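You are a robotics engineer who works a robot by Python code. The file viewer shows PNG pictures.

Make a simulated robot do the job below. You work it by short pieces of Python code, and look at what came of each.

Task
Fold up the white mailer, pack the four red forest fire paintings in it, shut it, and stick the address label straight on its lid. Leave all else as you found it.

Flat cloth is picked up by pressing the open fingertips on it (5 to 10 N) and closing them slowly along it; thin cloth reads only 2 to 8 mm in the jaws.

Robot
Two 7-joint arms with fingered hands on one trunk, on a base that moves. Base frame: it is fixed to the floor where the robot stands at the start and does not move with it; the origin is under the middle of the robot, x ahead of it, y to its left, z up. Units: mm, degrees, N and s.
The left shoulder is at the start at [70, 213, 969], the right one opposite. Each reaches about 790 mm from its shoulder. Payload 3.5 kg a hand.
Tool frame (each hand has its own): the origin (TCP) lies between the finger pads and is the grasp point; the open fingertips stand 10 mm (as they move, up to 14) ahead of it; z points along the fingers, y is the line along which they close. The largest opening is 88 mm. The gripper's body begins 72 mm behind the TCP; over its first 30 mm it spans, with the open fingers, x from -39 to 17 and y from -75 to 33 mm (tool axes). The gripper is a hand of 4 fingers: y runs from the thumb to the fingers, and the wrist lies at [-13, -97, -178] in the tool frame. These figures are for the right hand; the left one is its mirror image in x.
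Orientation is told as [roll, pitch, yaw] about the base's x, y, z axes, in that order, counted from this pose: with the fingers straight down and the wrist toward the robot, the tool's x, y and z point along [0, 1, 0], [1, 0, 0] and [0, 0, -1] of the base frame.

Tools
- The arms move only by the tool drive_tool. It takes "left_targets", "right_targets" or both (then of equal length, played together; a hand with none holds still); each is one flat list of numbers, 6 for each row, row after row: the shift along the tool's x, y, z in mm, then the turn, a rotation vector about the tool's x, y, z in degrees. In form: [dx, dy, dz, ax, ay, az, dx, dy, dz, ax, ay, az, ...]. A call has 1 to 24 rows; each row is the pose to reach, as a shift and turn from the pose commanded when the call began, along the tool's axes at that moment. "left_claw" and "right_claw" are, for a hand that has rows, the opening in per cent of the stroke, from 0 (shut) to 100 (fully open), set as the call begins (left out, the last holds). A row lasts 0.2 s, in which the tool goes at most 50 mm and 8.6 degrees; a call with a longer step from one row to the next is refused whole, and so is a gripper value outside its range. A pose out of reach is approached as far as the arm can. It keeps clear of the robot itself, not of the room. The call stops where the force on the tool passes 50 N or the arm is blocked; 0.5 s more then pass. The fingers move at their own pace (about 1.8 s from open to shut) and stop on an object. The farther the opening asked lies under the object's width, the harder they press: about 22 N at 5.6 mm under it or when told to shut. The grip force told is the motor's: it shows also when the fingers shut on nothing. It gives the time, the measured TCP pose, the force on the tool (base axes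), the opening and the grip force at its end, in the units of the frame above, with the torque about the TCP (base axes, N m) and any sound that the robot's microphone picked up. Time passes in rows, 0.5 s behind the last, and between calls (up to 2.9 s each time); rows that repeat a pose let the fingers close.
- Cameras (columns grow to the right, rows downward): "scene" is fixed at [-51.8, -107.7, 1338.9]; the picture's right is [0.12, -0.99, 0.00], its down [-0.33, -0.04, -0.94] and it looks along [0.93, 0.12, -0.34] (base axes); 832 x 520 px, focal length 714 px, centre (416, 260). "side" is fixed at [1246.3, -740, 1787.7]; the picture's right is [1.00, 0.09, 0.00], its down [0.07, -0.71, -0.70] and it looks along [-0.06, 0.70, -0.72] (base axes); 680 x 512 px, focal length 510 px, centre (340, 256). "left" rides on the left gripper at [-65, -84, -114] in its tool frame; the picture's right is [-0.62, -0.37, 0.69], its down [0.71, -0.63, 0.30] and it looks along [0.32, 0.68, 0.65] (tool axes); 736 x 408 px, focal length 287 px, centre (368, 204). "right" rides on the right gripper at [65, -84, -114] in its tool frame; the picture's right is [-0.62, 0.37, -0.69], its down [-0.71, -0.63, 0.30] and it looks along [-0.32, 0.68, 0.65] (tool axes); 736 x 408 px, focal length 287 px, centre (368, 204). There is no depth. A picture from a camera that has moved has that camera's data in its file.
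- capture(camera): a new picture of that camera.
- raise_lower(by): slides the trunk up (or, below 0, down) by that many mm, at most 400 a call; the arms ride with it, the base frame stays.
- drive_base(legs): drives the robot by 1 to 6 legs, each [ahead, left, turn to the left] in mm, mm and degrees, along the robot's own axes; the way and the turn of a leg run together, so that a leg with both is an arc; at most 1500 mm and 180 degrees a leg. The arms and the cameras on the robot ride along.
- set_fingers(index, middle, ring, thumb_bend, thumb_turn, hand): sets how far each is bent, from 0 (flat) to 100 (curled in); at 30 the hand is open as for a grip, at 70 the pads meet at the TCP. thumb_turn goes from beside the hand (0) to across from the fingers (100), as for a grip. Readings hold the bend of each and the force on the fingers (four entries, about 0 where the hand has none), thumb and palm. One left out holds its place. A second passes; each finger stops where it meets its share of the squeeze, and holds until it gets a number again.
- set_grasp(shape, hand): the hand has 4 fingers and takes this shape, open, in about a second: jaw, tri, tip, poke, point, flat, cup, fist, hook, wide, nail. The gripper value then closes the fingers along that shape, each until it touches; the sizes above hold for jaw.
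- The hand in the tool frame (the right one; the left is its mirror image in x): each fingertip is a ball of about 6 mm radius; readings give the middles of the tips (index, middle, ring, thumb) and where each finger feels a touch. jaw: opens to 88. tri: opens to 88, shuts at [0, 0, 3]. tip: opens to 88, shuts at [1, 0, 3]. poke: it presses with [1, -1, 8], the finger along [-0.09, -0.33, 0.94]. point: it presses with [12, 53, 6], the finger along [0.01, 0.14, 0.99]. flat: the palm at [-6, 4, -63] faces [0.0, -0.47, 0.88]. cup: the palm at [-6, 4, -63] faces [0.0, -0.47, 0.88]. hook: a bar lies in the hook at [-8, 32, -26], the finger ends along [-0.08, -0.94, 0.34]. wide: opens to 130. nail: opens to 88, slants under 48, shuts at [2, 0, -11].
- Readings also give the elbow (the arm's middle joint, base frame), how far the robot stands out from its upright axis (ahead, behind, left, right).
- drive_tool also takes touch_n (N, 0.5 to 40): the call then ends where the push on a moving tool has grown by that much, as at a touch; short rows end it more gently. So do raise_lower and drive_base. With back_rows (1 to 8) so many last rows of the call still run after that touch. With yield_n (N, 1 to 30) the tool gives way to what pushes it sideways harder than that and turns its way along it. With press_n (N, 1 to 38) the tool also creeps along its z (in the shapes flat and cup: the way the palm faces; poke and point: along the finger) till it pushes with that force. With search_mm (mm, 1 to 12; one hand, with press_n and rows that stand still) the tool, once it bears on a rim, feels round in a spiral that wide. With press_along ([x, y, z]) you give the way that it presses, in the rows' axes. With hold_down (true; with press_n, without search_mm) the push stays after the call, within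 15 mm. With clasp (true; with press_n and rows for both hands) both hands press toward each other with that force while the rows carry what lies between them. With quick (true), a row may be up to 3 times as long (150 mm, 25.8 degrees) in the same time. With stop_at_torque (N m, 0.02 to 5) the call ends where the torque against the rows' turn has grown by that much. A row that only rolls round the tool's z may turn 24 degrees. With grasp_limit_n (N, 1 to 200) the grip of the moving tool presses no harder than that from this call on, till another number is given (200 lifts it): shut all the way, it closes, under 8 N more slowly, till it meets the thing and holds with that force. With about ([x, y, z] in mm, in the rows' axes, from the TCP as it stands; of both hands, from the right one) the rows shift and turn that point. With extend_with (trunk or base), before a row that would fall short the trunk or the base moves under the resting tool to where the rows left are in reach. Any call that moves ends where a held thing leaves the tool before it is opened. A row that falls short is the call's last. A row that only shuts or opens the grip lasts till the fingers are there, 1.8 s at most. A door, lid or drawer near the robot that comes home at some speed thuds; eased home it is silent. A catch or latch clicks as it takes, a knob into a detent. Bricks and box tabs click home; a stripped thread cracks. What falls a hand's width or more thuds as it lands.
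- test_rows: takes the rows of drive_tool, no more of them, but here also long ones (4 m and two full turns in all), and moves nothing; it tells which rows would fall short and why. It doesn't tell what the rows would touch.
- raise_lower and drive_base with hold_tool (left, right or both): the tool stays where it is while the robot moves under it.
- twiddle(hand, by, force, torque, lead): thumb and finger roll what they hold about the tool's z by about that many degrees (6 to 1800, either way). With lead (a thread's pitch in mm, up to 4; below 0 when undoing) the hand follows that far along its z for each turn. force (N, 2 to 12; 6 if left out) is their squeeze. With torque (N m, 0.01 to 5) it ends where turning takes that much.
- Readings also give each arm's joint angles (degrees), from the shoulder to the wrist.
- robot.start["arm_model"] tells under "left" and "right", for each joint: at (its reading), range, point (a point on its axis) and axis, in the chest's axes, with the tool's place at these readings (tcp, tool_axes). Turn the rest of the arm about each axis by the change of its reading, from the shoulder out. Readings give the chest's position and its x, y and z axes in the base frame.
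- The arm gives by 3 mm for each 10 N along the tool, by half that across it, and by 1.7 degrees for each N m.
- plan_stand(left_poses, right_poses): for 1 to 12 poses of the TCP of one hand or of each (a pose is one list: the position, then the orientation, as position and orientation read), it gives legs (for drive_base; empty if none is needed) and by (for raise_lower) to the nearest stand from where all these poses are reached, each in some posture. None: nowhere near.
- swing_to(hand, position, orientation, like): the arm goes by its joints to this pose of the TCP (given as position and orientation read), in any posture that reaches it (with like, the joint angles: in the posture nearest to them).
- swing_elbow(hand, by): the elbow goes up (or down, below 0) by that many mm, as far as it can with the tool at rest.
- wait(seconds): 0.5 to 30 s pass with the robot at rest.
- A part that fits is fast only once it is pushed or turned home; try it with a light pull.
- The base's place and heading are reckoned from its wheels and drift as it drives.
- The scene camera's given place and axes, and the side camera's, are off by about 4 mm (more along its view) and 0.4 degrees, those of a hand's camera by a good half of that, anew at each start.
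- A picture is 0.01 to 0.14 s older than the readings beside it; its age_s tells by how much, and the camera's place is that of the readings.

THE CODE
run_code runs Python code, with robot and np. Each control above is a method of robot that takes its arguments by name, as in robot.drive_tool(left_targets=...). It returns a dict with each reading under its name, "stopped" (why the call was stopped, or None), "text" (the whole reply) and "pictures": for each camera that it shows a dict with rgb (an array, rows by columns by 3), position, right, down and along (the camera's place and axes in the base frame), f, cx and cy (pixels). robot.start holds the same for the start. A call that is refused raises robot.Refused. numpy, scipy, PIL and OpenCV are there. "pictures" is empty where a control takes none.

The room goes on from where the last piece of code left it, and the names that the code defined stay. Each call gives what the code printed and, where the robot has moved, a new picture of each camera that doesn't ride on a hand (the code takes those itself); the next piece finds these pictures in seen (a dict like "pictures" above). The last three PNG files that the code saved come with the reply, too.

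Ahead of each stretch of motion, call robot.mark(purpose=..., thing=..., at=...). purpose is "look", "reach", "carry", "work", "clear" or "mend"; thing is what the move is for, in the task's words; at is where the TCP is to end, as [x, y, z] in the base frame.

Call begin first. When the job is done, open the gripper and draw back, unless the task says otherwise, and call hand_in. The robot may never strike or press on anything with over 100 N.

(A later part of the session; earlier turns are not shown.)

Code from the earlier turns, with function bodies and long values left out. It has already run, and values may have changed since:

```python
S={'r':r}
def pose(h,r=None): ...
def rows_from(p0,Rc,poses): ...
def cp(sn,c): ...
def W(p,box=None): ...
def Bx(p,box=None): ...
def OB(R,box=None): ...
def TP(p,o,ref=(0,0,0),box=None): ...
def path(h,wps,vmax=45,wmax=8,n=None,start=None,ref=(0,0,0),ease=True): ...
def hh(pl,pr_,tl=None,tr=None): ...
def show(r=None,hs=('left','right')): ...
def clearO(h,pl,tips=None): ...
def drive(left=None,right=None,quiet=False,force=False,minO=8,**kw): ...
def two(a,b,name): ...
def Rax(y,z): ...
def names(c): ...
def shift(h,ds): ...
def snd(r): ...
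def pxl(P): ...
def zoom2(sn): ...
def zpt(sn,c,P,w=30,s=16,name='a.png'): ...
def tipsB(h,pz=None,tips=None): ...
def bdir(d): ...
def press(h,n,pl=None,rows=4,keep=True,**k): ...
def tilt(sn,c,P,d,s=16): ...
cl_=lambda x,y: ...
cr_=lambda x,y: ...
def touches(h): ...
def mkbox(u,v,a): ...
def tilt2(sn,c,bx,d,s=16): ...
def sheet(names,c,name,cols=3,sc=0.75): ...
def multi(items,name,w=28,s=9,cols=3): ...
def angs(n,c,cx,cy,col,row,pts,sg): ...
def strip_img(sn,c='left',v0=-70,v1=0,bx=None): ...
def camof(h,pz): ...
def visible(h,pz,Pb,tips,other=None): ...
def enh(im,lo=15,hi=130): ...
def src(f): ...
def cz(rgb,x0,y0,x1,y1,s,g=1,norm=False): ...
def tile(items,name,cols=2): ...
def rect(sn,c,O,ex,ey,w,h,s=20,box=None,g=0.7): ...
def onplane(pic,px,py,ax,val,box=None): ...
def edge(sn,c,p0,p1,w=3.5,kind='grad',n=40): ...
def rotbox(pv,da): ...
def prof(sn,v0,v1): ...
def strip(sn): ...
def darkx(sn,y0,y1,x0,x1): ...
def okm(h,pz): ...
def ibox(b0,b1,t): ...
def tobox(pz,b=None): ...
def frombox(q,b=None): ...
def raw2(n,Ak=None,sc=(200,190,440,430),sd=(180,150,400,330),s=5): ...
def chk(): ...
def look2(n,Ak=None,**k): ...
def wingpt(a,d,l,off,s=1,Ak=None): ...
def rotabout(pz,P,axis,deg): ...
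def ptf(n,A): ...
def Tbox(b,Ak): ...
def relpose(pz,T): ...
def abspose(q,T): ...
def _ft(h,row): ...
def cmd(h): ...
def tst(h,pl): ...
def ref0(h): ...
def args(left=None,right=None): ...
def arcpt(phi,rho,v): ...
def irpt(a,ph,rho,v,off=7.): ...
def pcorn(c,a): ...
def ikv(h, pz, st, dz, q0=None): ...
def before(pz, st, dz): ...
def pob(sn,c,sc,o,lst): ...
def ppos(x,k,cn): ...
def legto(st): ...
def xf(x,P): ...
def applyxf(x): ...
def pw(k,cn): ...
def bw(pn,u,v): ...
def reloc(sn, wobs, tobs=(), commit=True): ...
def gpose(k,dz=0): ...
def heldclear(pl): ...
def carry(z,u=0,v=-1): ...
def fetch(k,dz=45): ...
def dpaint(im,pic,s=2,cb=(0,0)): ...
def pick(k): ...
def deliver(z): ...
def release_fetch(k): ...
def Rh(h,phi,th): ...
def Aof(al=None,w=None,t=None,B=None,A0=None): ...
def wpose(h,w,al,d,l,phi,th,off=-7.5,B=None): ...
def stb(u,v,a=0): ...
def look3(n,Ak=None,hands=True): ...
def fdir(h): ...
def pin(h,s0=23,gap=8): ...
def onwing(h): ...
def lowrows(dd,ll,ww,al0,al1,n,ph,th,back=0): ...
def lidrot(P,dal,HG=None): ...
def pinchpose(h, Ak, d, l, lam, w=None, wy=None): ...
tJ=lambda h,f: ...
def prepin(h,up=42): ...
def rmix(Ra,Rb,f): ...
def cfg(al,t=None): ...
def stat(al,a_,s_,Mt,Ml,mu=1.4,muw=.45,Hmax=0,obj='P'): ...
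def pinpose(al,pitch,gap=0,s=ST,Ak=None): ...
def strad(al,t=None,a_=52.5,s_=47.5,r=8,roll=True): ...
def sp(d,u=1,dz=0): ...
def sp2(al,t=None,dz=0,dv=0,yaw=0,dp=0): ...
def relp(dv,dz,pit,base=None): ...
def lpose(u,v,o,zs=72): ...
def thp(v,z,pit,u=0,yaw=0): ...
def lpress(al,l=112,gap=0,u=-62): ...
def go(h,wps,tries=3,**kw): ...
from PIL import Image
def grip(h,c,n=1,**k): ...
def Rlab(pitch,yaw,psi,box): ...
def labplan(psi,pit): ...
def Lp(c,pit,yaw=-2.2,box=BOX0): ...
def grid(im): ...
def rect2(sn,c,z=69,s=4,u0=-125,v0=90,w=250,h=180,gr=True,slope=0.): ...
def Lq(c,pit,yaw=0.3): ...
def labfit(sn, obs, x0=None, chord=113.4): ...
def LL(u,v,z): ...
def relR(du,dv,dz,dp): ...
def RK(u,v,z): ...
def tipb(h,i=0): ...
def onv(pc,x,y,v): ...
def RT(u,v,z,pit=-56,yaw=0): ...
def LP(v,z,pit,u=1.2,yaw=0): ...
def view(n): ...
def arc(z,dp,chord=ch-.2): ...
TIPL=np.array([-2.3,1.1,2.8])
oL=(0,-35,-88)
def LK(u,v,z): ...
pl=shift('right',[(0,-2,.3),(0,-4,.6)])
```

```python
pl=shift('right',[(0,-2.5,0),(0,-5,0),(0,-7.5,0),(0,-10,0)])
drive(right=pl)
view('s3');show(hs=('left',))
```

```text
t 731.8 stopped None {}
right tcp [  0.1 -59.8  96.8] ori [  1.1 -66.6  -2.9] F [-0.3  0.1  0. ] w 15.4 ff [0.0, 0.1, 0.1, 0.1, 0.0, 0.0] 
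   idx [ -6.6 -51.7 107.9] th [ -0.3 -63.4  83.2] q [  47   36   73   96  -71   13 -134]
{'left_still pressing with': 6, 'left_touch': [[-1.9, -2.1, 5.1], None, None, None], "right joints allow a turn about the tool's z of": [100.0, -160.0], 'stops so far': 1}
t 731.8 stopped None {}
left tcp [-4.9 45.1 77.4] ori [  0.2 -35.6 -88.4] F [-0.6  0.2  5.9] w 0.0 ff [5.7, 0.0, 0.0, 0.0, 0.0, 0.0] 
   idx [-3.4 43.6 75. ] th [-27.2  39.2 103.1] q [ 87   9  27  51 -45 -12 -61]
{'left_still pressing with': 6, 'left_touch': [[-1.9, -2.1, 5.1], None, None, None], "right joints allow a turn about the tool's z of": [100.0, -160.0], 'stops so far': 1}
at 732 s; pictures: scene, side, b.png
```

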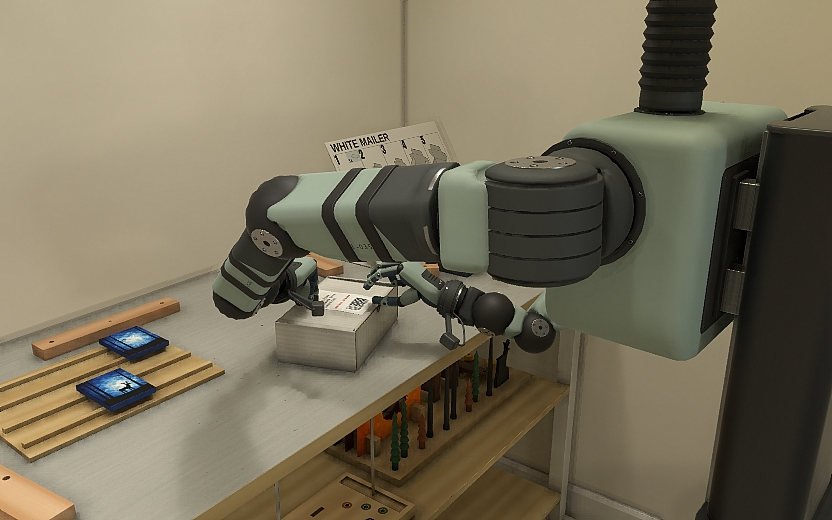

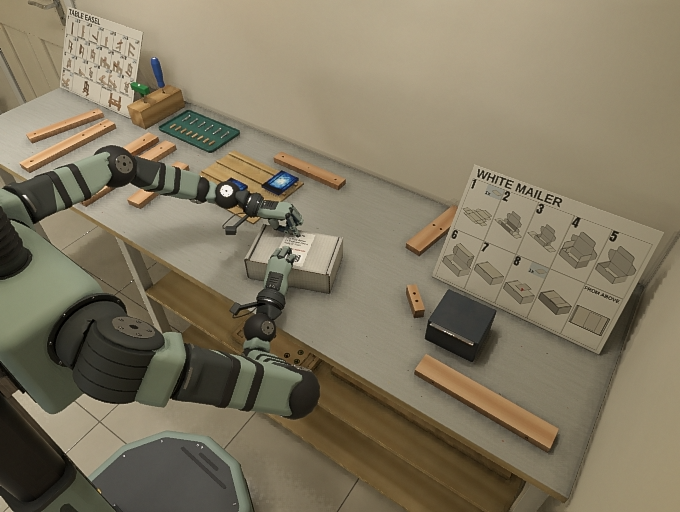

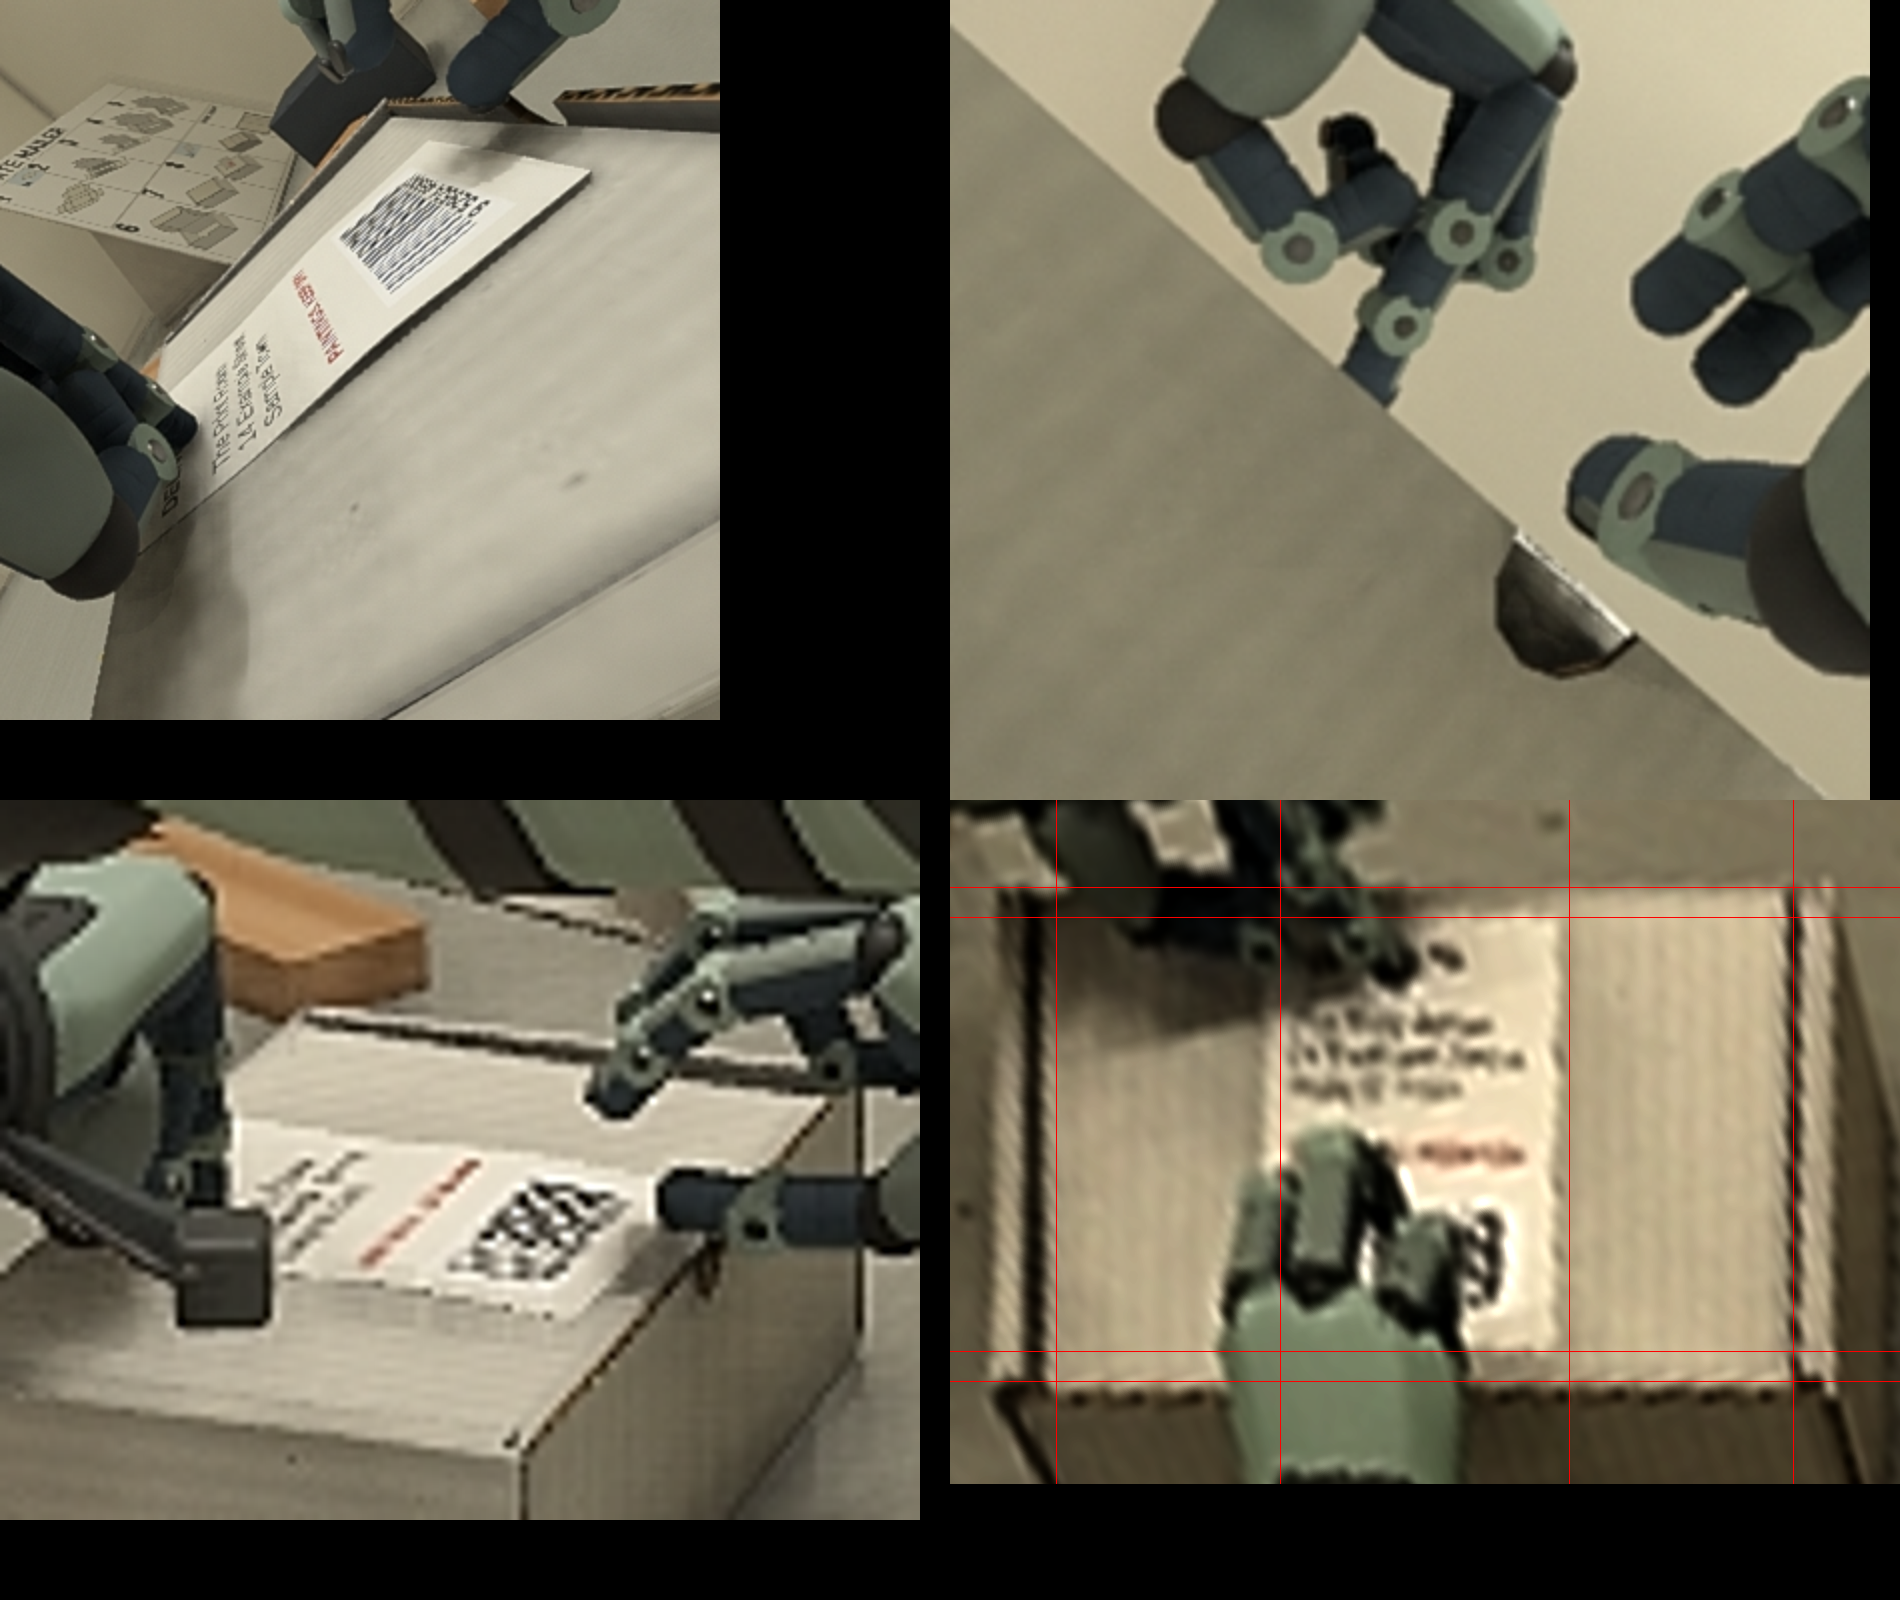

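```python
print(TIPL,oL)
def ztip(v): return 75.7+0.03*(v-43)
def hop(u,v,up=7,gap=1.2):
    p0=Bx(ref0('left')[0]+ref0('left')[1]@np.array(TIPL));z1=ztip(v)+gap
    a=np.array([p0[0],p0[1]]);b=np.array([u,v]);zt=max(p0[2],z1)+up
    m1=a+(b-a)*.06;m2=a+(b-a)*.5;m3=a+(b-a)*.94
    return [LK(*m1,zt-1.5),LK(*m2,zt+1),LK(*m3,zt-1.5),LK(u,v,z1)]
print(Bx(ref0('left')[0]+ref0('left')[1]@np.array(TIPL)),Bx(pose('left')[0]+pose('left')[1]@np.array(TIPL)))
pR=path('right',[TP((2,-80,104),(1,-66,-3)),TP((70,-135,160),(1,-58,-6))],vmax=26,start=ref0('right'))
pL=hop(-2,3)
print(len(pR),robot.test_rows(**args(None,pR))['text'][:400]);print(min(clearO('right',pR)))
print(hh(pL,pR))
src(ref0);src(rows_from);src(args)
```

```text
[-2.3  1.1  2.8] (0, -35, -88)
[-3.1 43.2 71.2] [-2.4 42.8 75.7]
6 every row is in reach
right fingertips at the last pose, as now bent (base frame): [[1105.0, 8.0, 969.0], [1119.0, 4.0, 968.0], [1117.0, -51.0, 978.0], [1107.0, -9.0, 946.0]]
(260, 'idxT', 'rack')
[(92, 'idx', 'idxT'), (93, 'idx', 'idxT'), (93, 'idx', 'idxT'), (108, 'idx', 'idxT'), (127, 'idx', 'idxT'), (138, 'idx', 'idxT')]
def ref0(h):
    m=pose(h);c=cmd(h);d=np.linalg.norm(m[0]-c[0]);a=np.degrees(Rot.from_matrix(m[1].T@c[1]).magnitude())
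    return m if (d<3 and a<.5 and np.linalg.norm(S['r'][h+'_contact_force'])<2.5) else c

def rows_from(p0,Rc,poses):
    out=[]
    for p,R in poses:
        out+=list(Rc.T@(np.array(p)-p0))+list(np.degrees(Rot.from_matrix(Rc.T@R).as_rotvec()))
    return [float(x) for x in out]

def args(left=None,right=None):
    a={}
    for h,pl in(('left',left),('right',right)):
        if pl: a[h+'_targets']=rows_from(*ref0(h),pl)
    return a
at 732 s; pictures: scene, side
```

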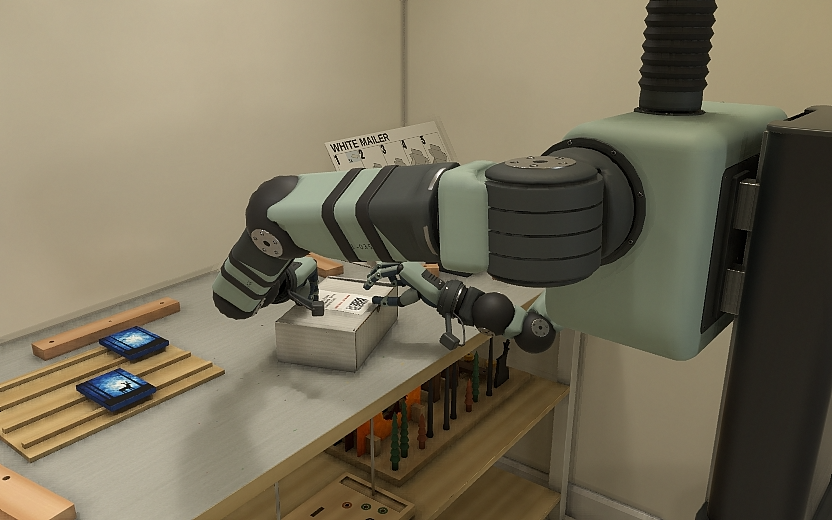

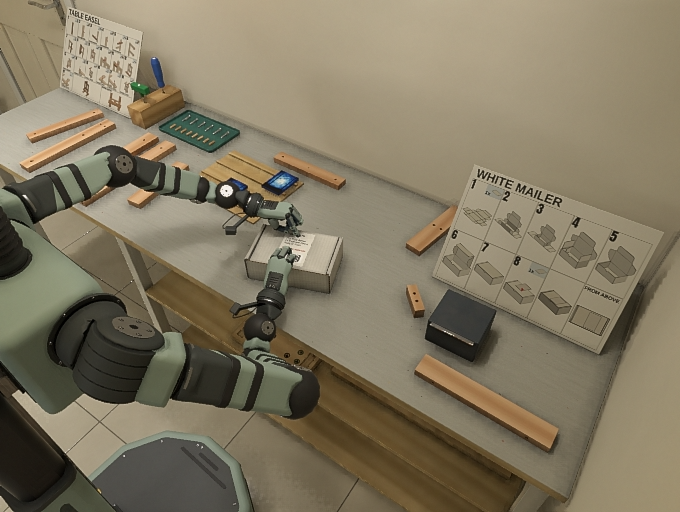

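```python
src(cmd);print(Bx(cmd('left')[0]),OB(cmd('left')[1]),Bx(pose('left')[0]),OB(pose('left')[1]))
print(robot.test_rows(left_targets=[0.]*6)['text'])
```

```text
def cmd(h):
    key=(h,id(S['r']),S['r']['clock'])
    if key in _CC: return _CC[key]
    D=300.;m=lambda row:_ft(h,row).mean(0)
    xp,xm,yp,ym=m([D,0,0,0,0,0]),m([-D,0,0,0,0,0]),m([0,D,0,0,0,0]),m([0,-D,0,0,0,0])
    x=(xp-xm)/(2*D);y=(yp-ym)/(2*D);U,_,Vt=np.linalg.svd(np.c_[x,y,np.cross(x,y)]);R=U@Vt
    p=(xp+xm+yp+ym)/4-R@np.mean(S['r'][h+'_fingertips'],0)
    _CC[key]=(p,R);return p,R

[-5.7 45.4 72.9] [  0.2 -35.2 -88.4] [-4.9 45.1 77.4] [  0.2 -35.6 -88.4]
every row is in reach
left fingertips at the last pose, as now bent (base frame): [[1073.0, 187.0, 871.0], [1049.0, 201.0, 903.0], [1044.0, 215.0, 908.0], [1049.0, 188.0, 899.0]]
at 732 s; pictures: scene, side
```

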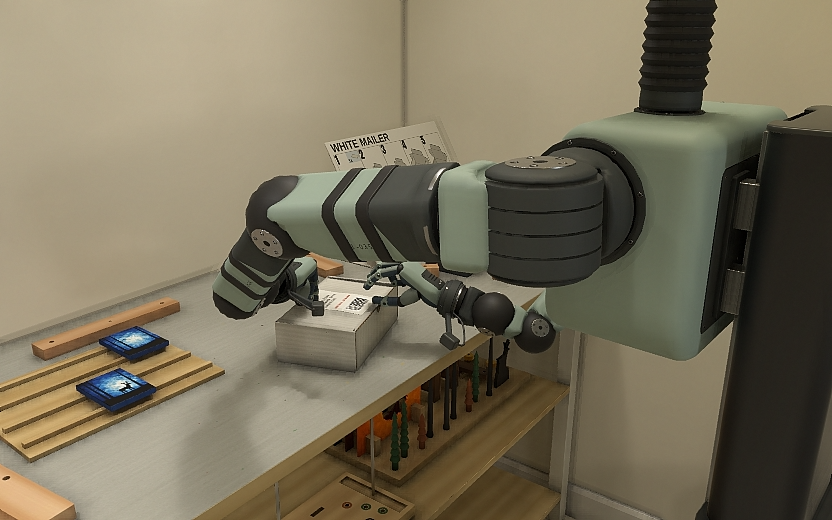

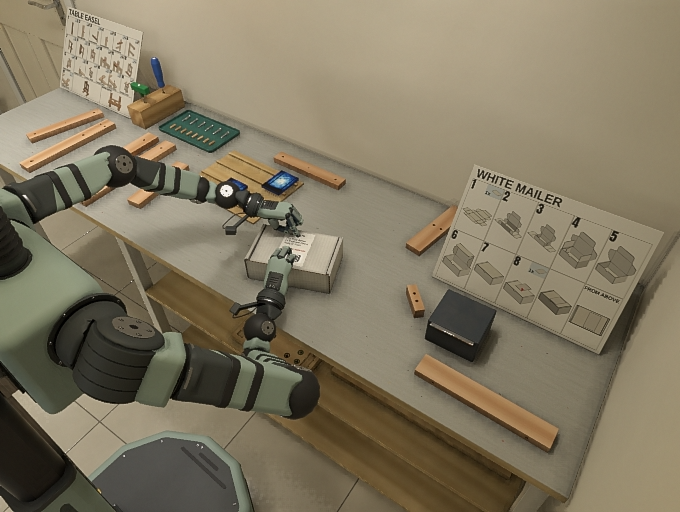

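```python
def hop(u,v,up=6,gap=3):
    p0=Bx(pose('left')[0]+pose('left')[1]@np.array(TIPL));z1=ztip(v)+gap
    a=np.array([p0[0],p0[1]]);b=np.array([u,v]);zt=max(p0[2]+gap,z1)+up
    m1=a+(b-a)*.03;m2=a+(b-a)*.5;m3=a+(b-a)*.95
    return [LK(*m1,zt-1.5),LK(*m2,zt+1),LK(*m3,zt-1.5),LK(u,v,z1)]
pL=hop(-2,3)
robot.mark(purpose='work',thing='address label',at=[float(x) for x in pL[-1][0]])
drive(left=pL,right=pR)
print(tipb('left'))
press('left',6,rows=4);show(hs=('left',));print(S['r']['text'][-200:])
view('s4')
```

```text
t 733.5 stopped None {}
left tcp [-2.9  5.6 80.1] ori [ -0.1 -34.9 -87.9] F [-1.  -0.8 -0.4] w 0.0 ff [0.0, 0.0, 0.1, 0.0, 0.0, 0.0] 
   idx [-1.4  4.2 77.7] th [-23.6   0.1 106.5] q [ 94  10  24  68 -44  -1 -66]
right tcp [  71.3 -135.3  159.6] ori [  1.  -58.5  -6.1] F [-0.2  0.4  0.4] w 15.4 ff [0.1, 0.0, 0.0, 0.1, 0.0, 0.1] 
   idx [  65.3 -125.3  169.4] th [  70.6 -140.8  146.6] q [  57   61   68  124  -65   21 -136]
{"left joints allow a turn about the tool's z of": [60.0, -150.0], "right joints allow a turn about the tool's z of": [80.0, -90.0], 'stops so far': 1}
[-1.4  4.2 77.7]
t 734.4 stopped None {}
left tcp [-4.3  4.4 75.6] ori [  0.  -35.2 -87.9] F [-1.8  0.2  4.3] w 0.0 ff [4.6, 0.1, 0.1, 0.0, 0.0, 0.0] 
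   idx [-2.   2.4 74.3] th [-25.1  -1.1 101.9] q [ 93  10  24  67 -44  -1 -66]
{'left_mean force': [-0.19, -0.03, 2.03], 'left_still pressing with': 6, 'left_touch': [[-1.8, -1.2, 6.1], None, None, None], 'right_mean force': [-0.31, -0.11, 0.16], "left joints allow a turn about the tool's z of": [60.0, -150.0], 'stops so far': 1}
 -311.3, 54.1]
stands out: [634.0, 265.0, 317.0, 529.0]
chest position: [681.6, -312.2, 1168.3]
chest axes: [[0.5871, 0.8095, -0.0025], [-0.8095, 0.5871, 0.0006], [0.002, 0.0017, 1.0]]
stops so far: 1
at 734 s; pictures: scene, side, b.png
```

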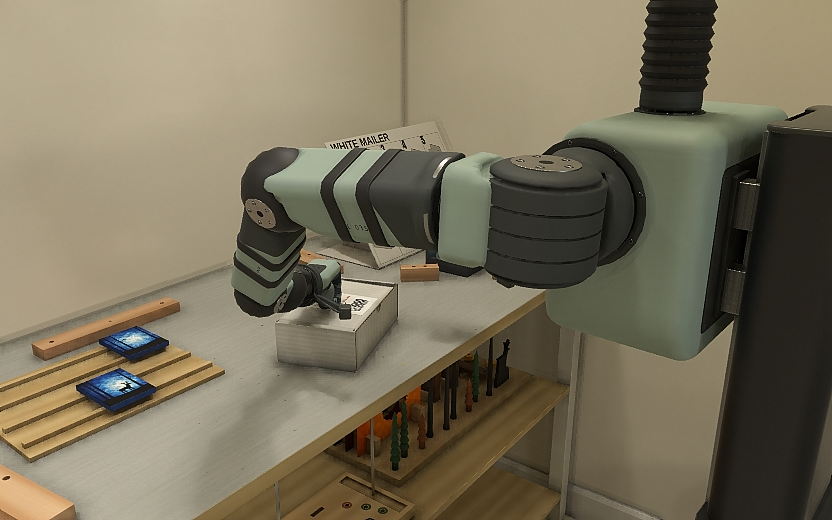

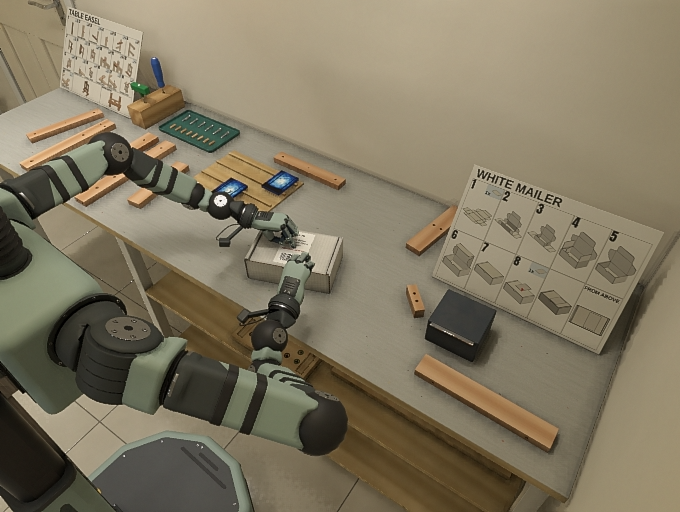

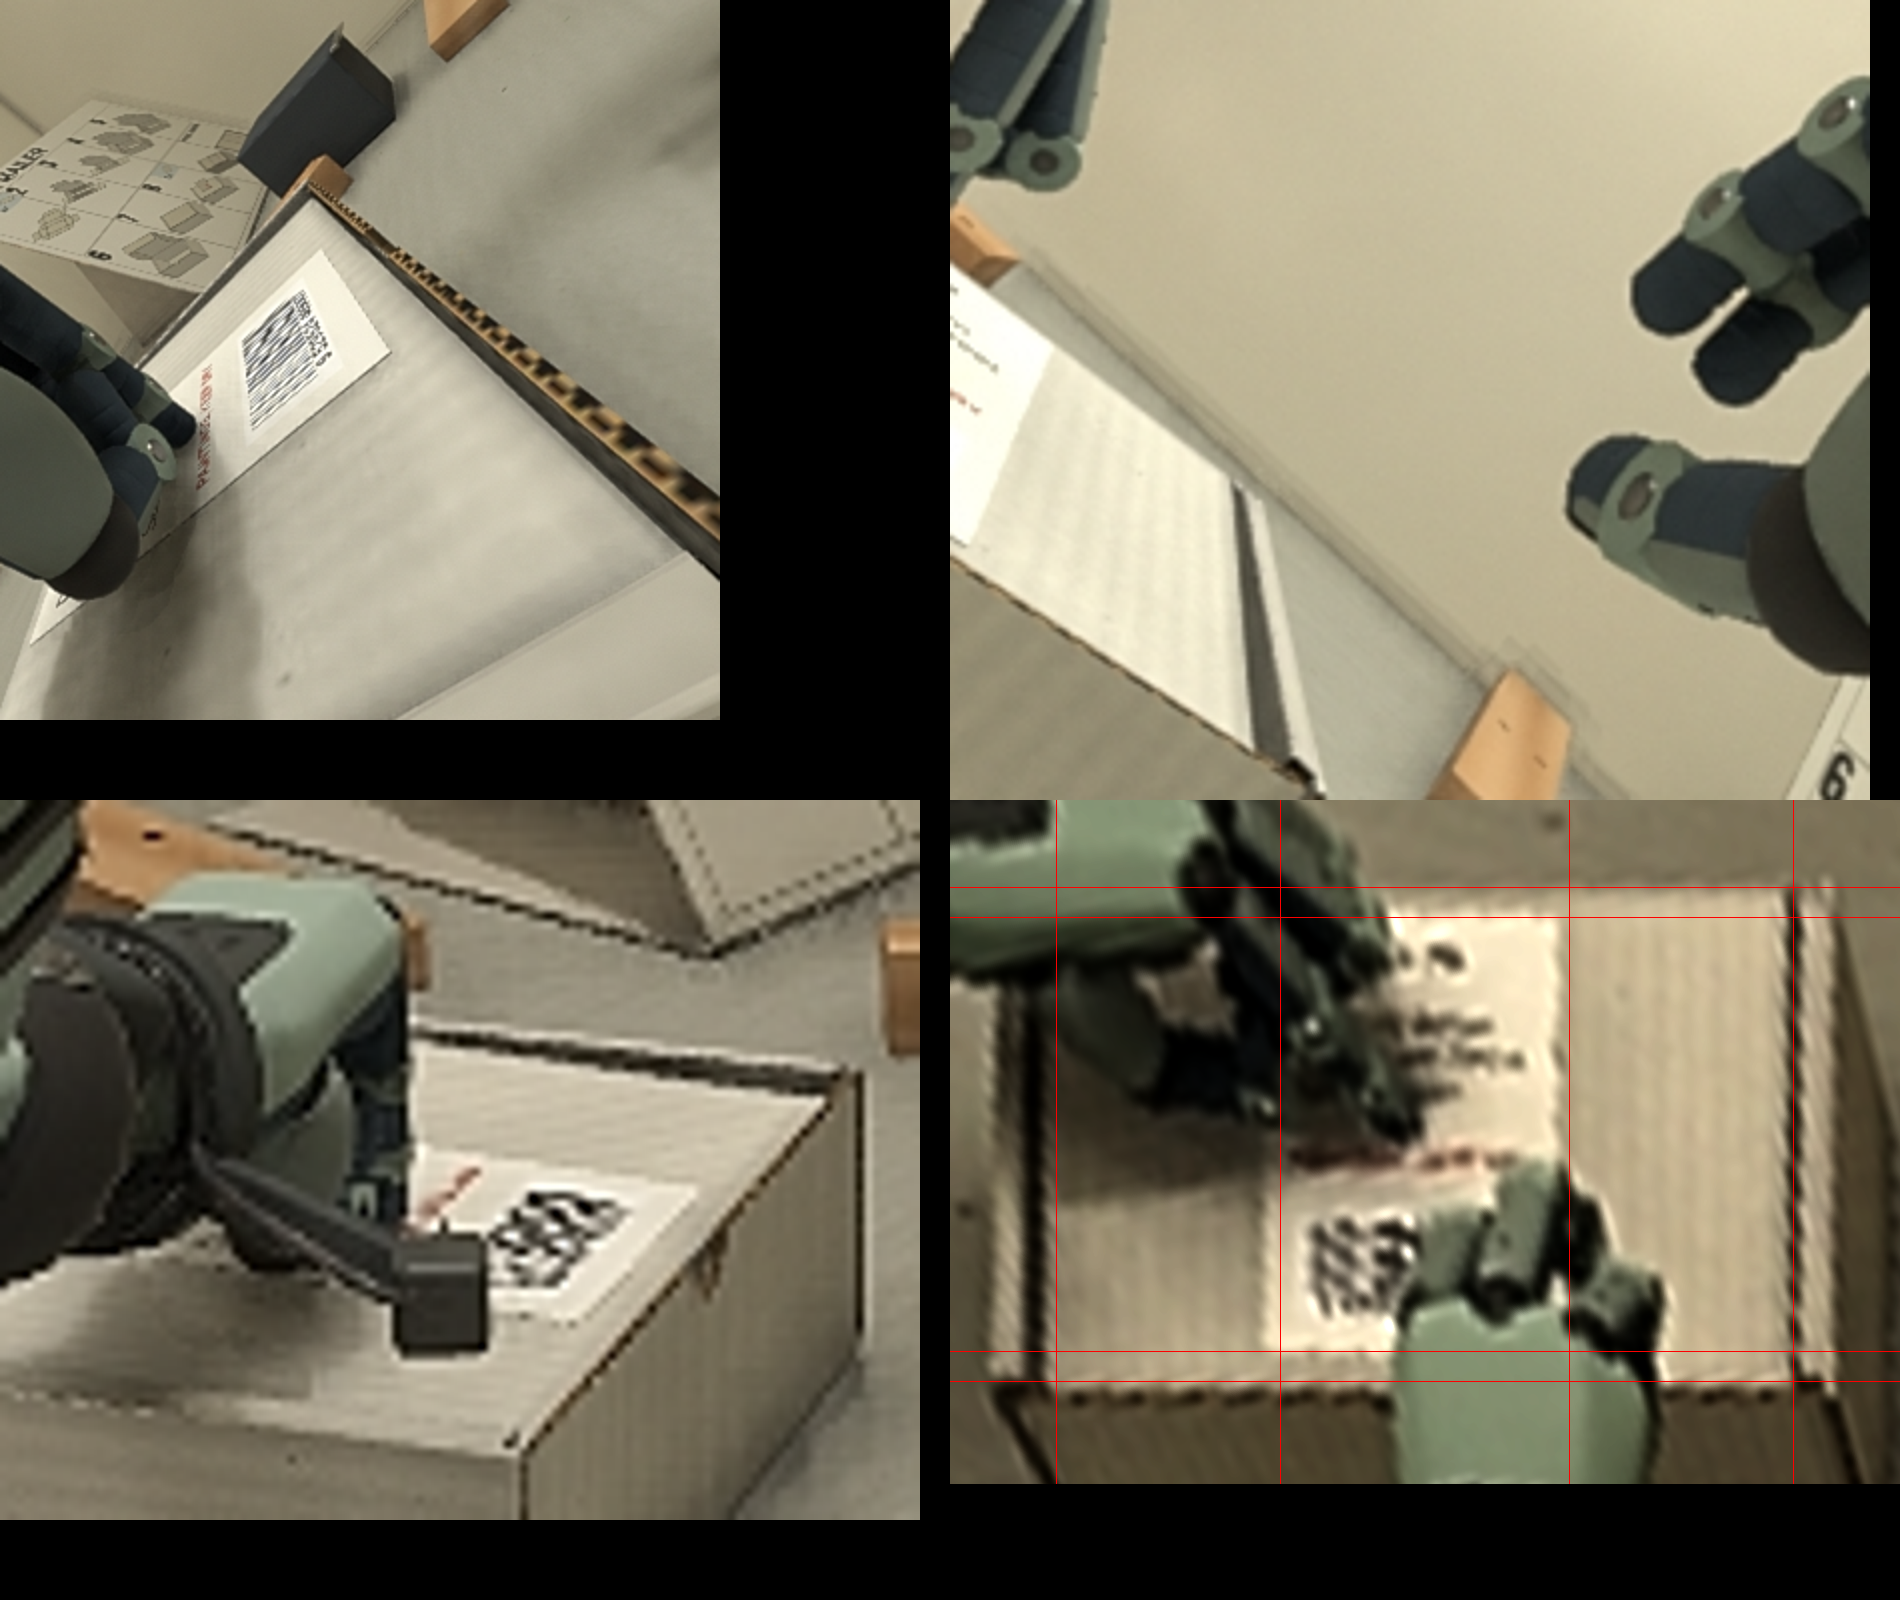

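```python
S['r']=robot.wait(seconds=0.6);print(S['r']['left_finger forces'],S['r']['left_touch'])
def dab(u,v,N=6,rows=7):
    pL=hop(u,v,gap=2.5)
    robot.mark(purpose='work',thing='address label',at=[float(x) for x in pL[-1][0]])
    r=drive(left=pL,quiet=True);print('hop',r['stopped'],tipb('left'),r['left_finger forces'])
    r=press('left',N,rows=rows);print('press',r['stopped'],tipb('left'),r['left_finger forces'],r['left_touch'],r['left_mean force'],r['left_contact_force'],[ (k,v) for k,v in r.items() if 'sound' in k or 'heard' in k])
dab(-2,-37)
view('s5')
```

```text
[5.9, 0.0, 0.0, 0.0, 0.1, 0.0] [[-2.1, 0.0, 5.6], None, None, None]
hop None [ -4.3 -35.8  75. ] [0.0, 0.1, 0.0, 0.0, 0.0, 0.1]
press None [ -1.8 -36.9  71.7] [6.0, 0.1, 0.0, 0.0, 0.0, 0.1] [[-2.4, -0.1, 5.9], None, None, None] [-0.49, -0.36, 3.71] [-1.2, -0.8, 6.2] []
at 738 s; pictures: scene, side, b.png
```

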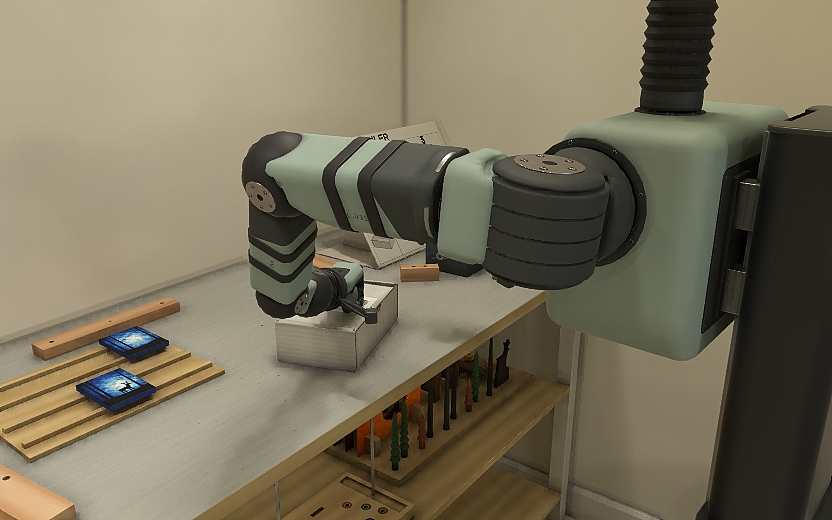

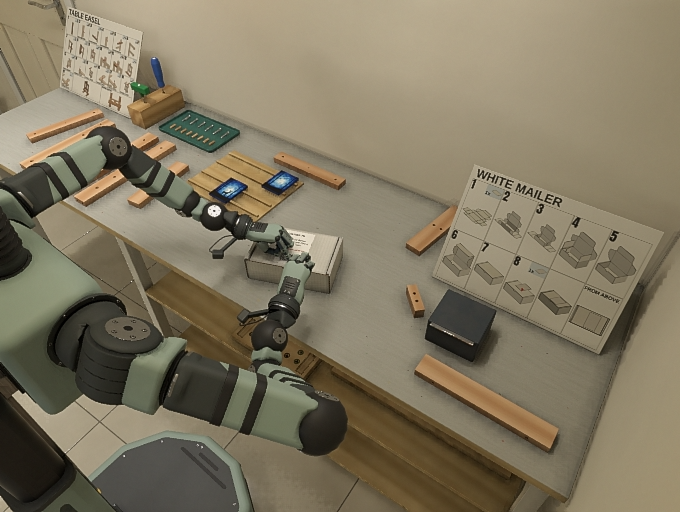

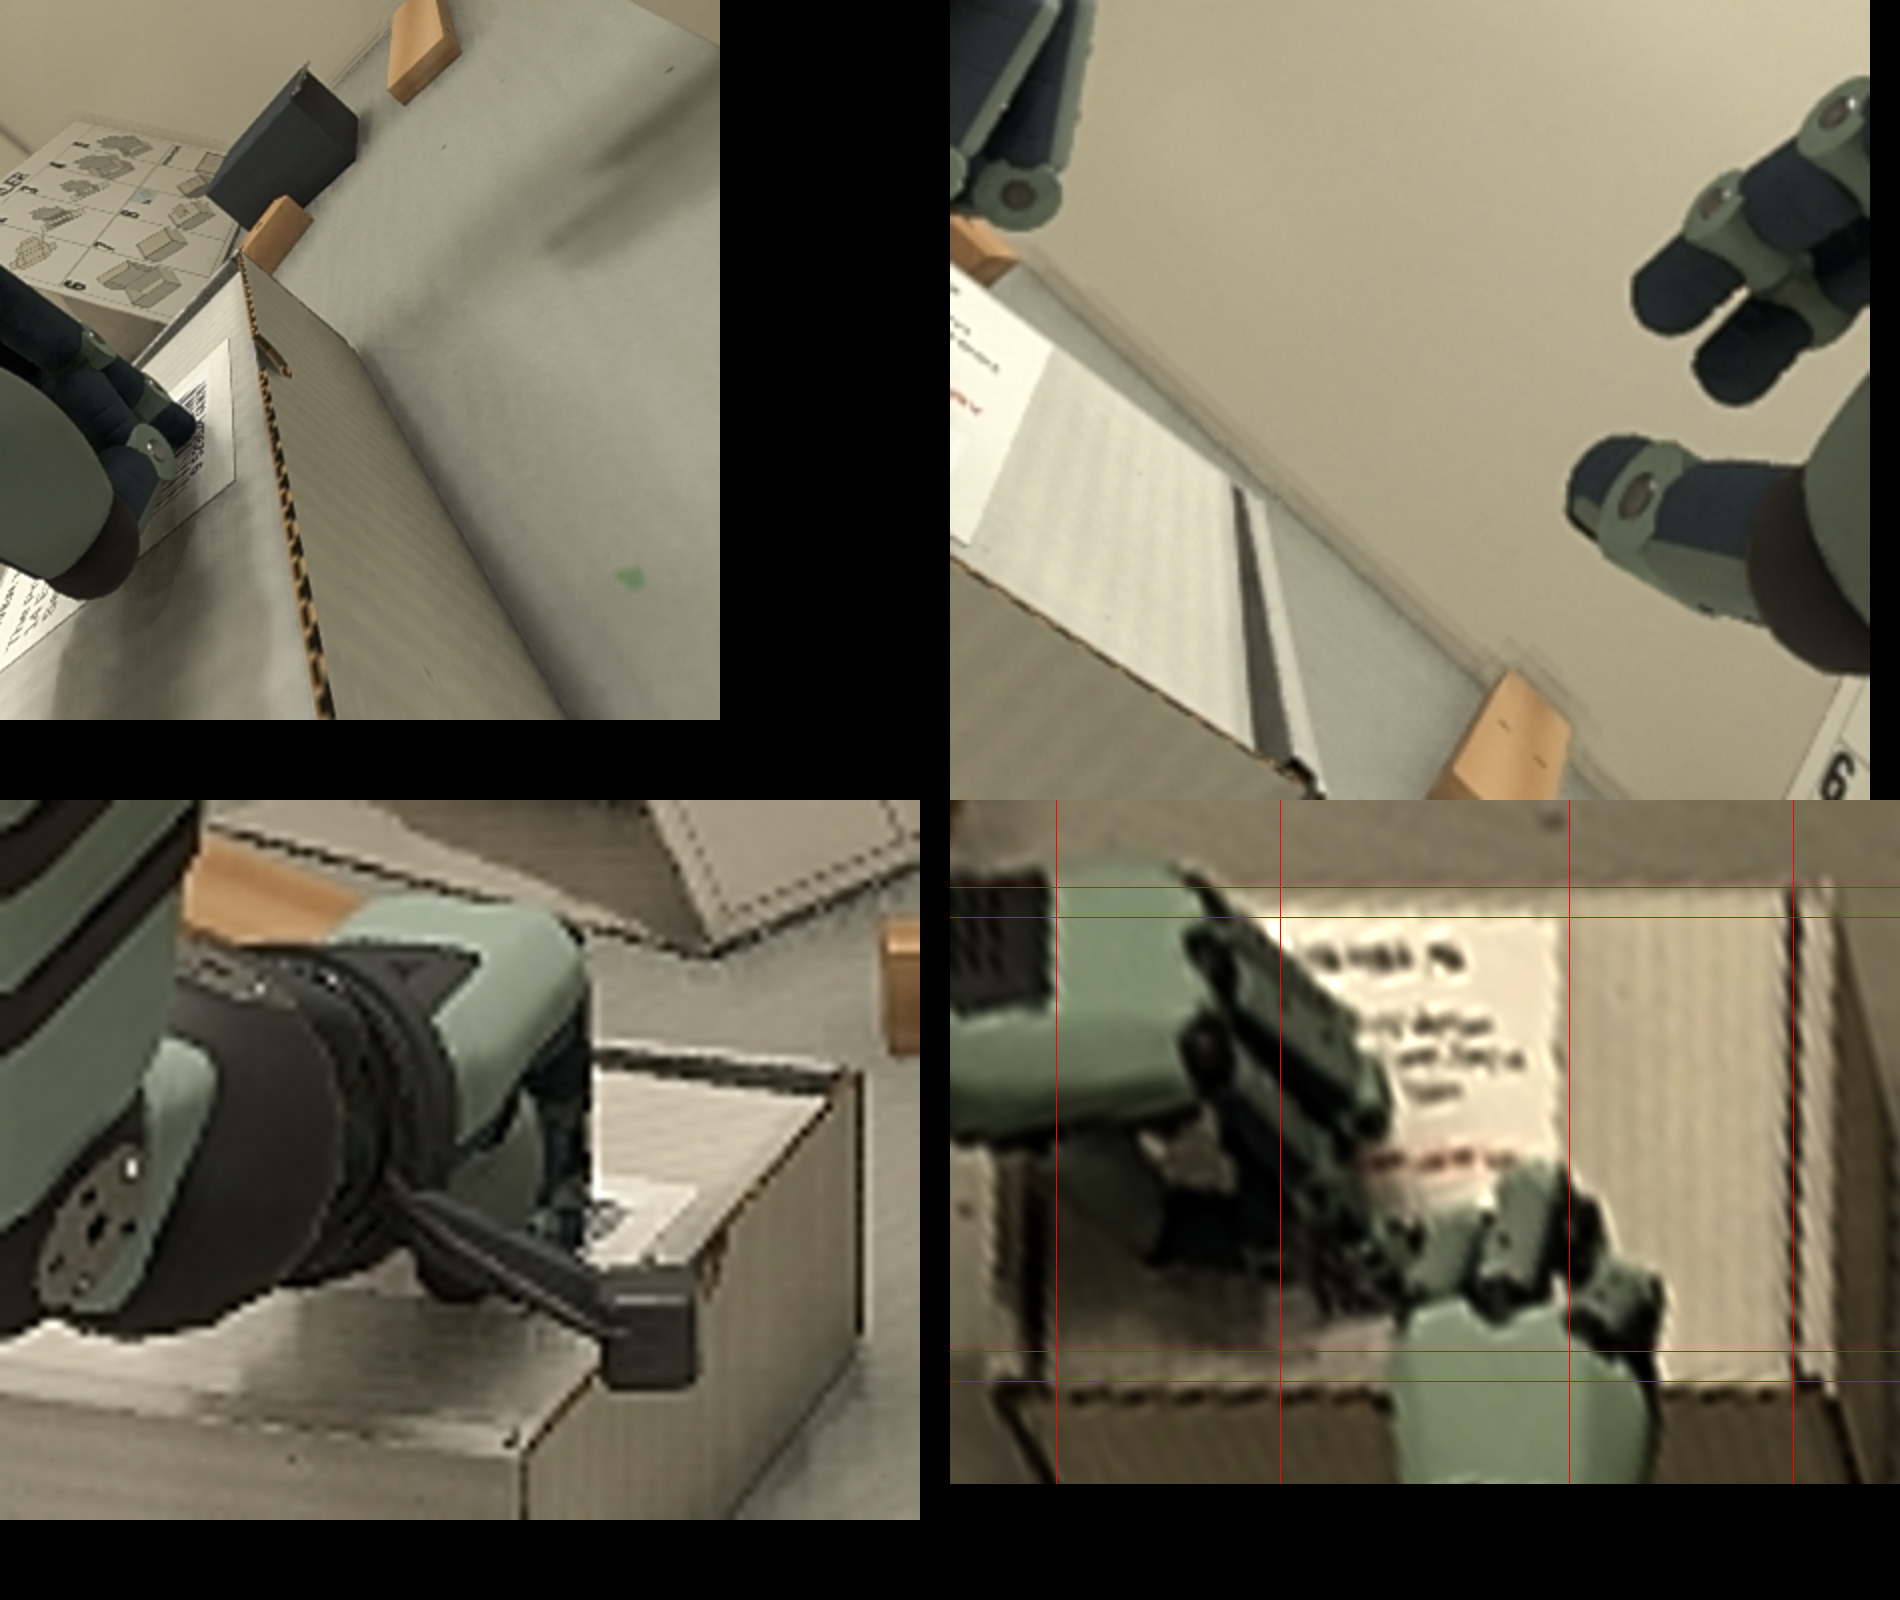

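```python
def ztip(v): return 75.7+0.045*(v-43)
for u,v in [(23,-40),(23,3),(23,45)]:
    dab(u,v,rows=6)
view('s6')
```

```text
hop None [ 22.3 -38.7  74. ] [0.1, 0.0, 0.0, 0.0, 0.1, 0.1]
press None [ 23.4 -39.9  72.3] [6.2, 0.0, 0.0, 0.1, 0.0, 0.0] [[-2.4, -0.2, 6.2], None, None, None] [-0.76, -0.09, 4.37] [-0.8, -0.7, 6.1] []
hop None [22.4  2.1 74.3] [0.0, 0.1, 0.1, 0.1, 0.0, 0.0]
press None [24.3  3.3 74.2] [6.1, 0.0, 0.0, 0.0, 0.0, 0.0] [[-2.6, -0.1, 6.3], None, None, None] [-0.63, 0.27, 3.7] [-1.3, 0.0, 6.0] []
hop None [22.5 46.8 78.8] [0.0, 0.0, 0.1, 0.0, 0.0, 0.0]
press None [23.  46.3 74.8] [5.8, 0.1, 0.0, 0.0, 0.0, 0.0] [[-1.8, -0.1, 6.5], None, None, None] [-0.98, 0.05, 4.61] [-1.7, 0.9, 6.8] []
at 746 s; pictures: scene, side, b.png
```

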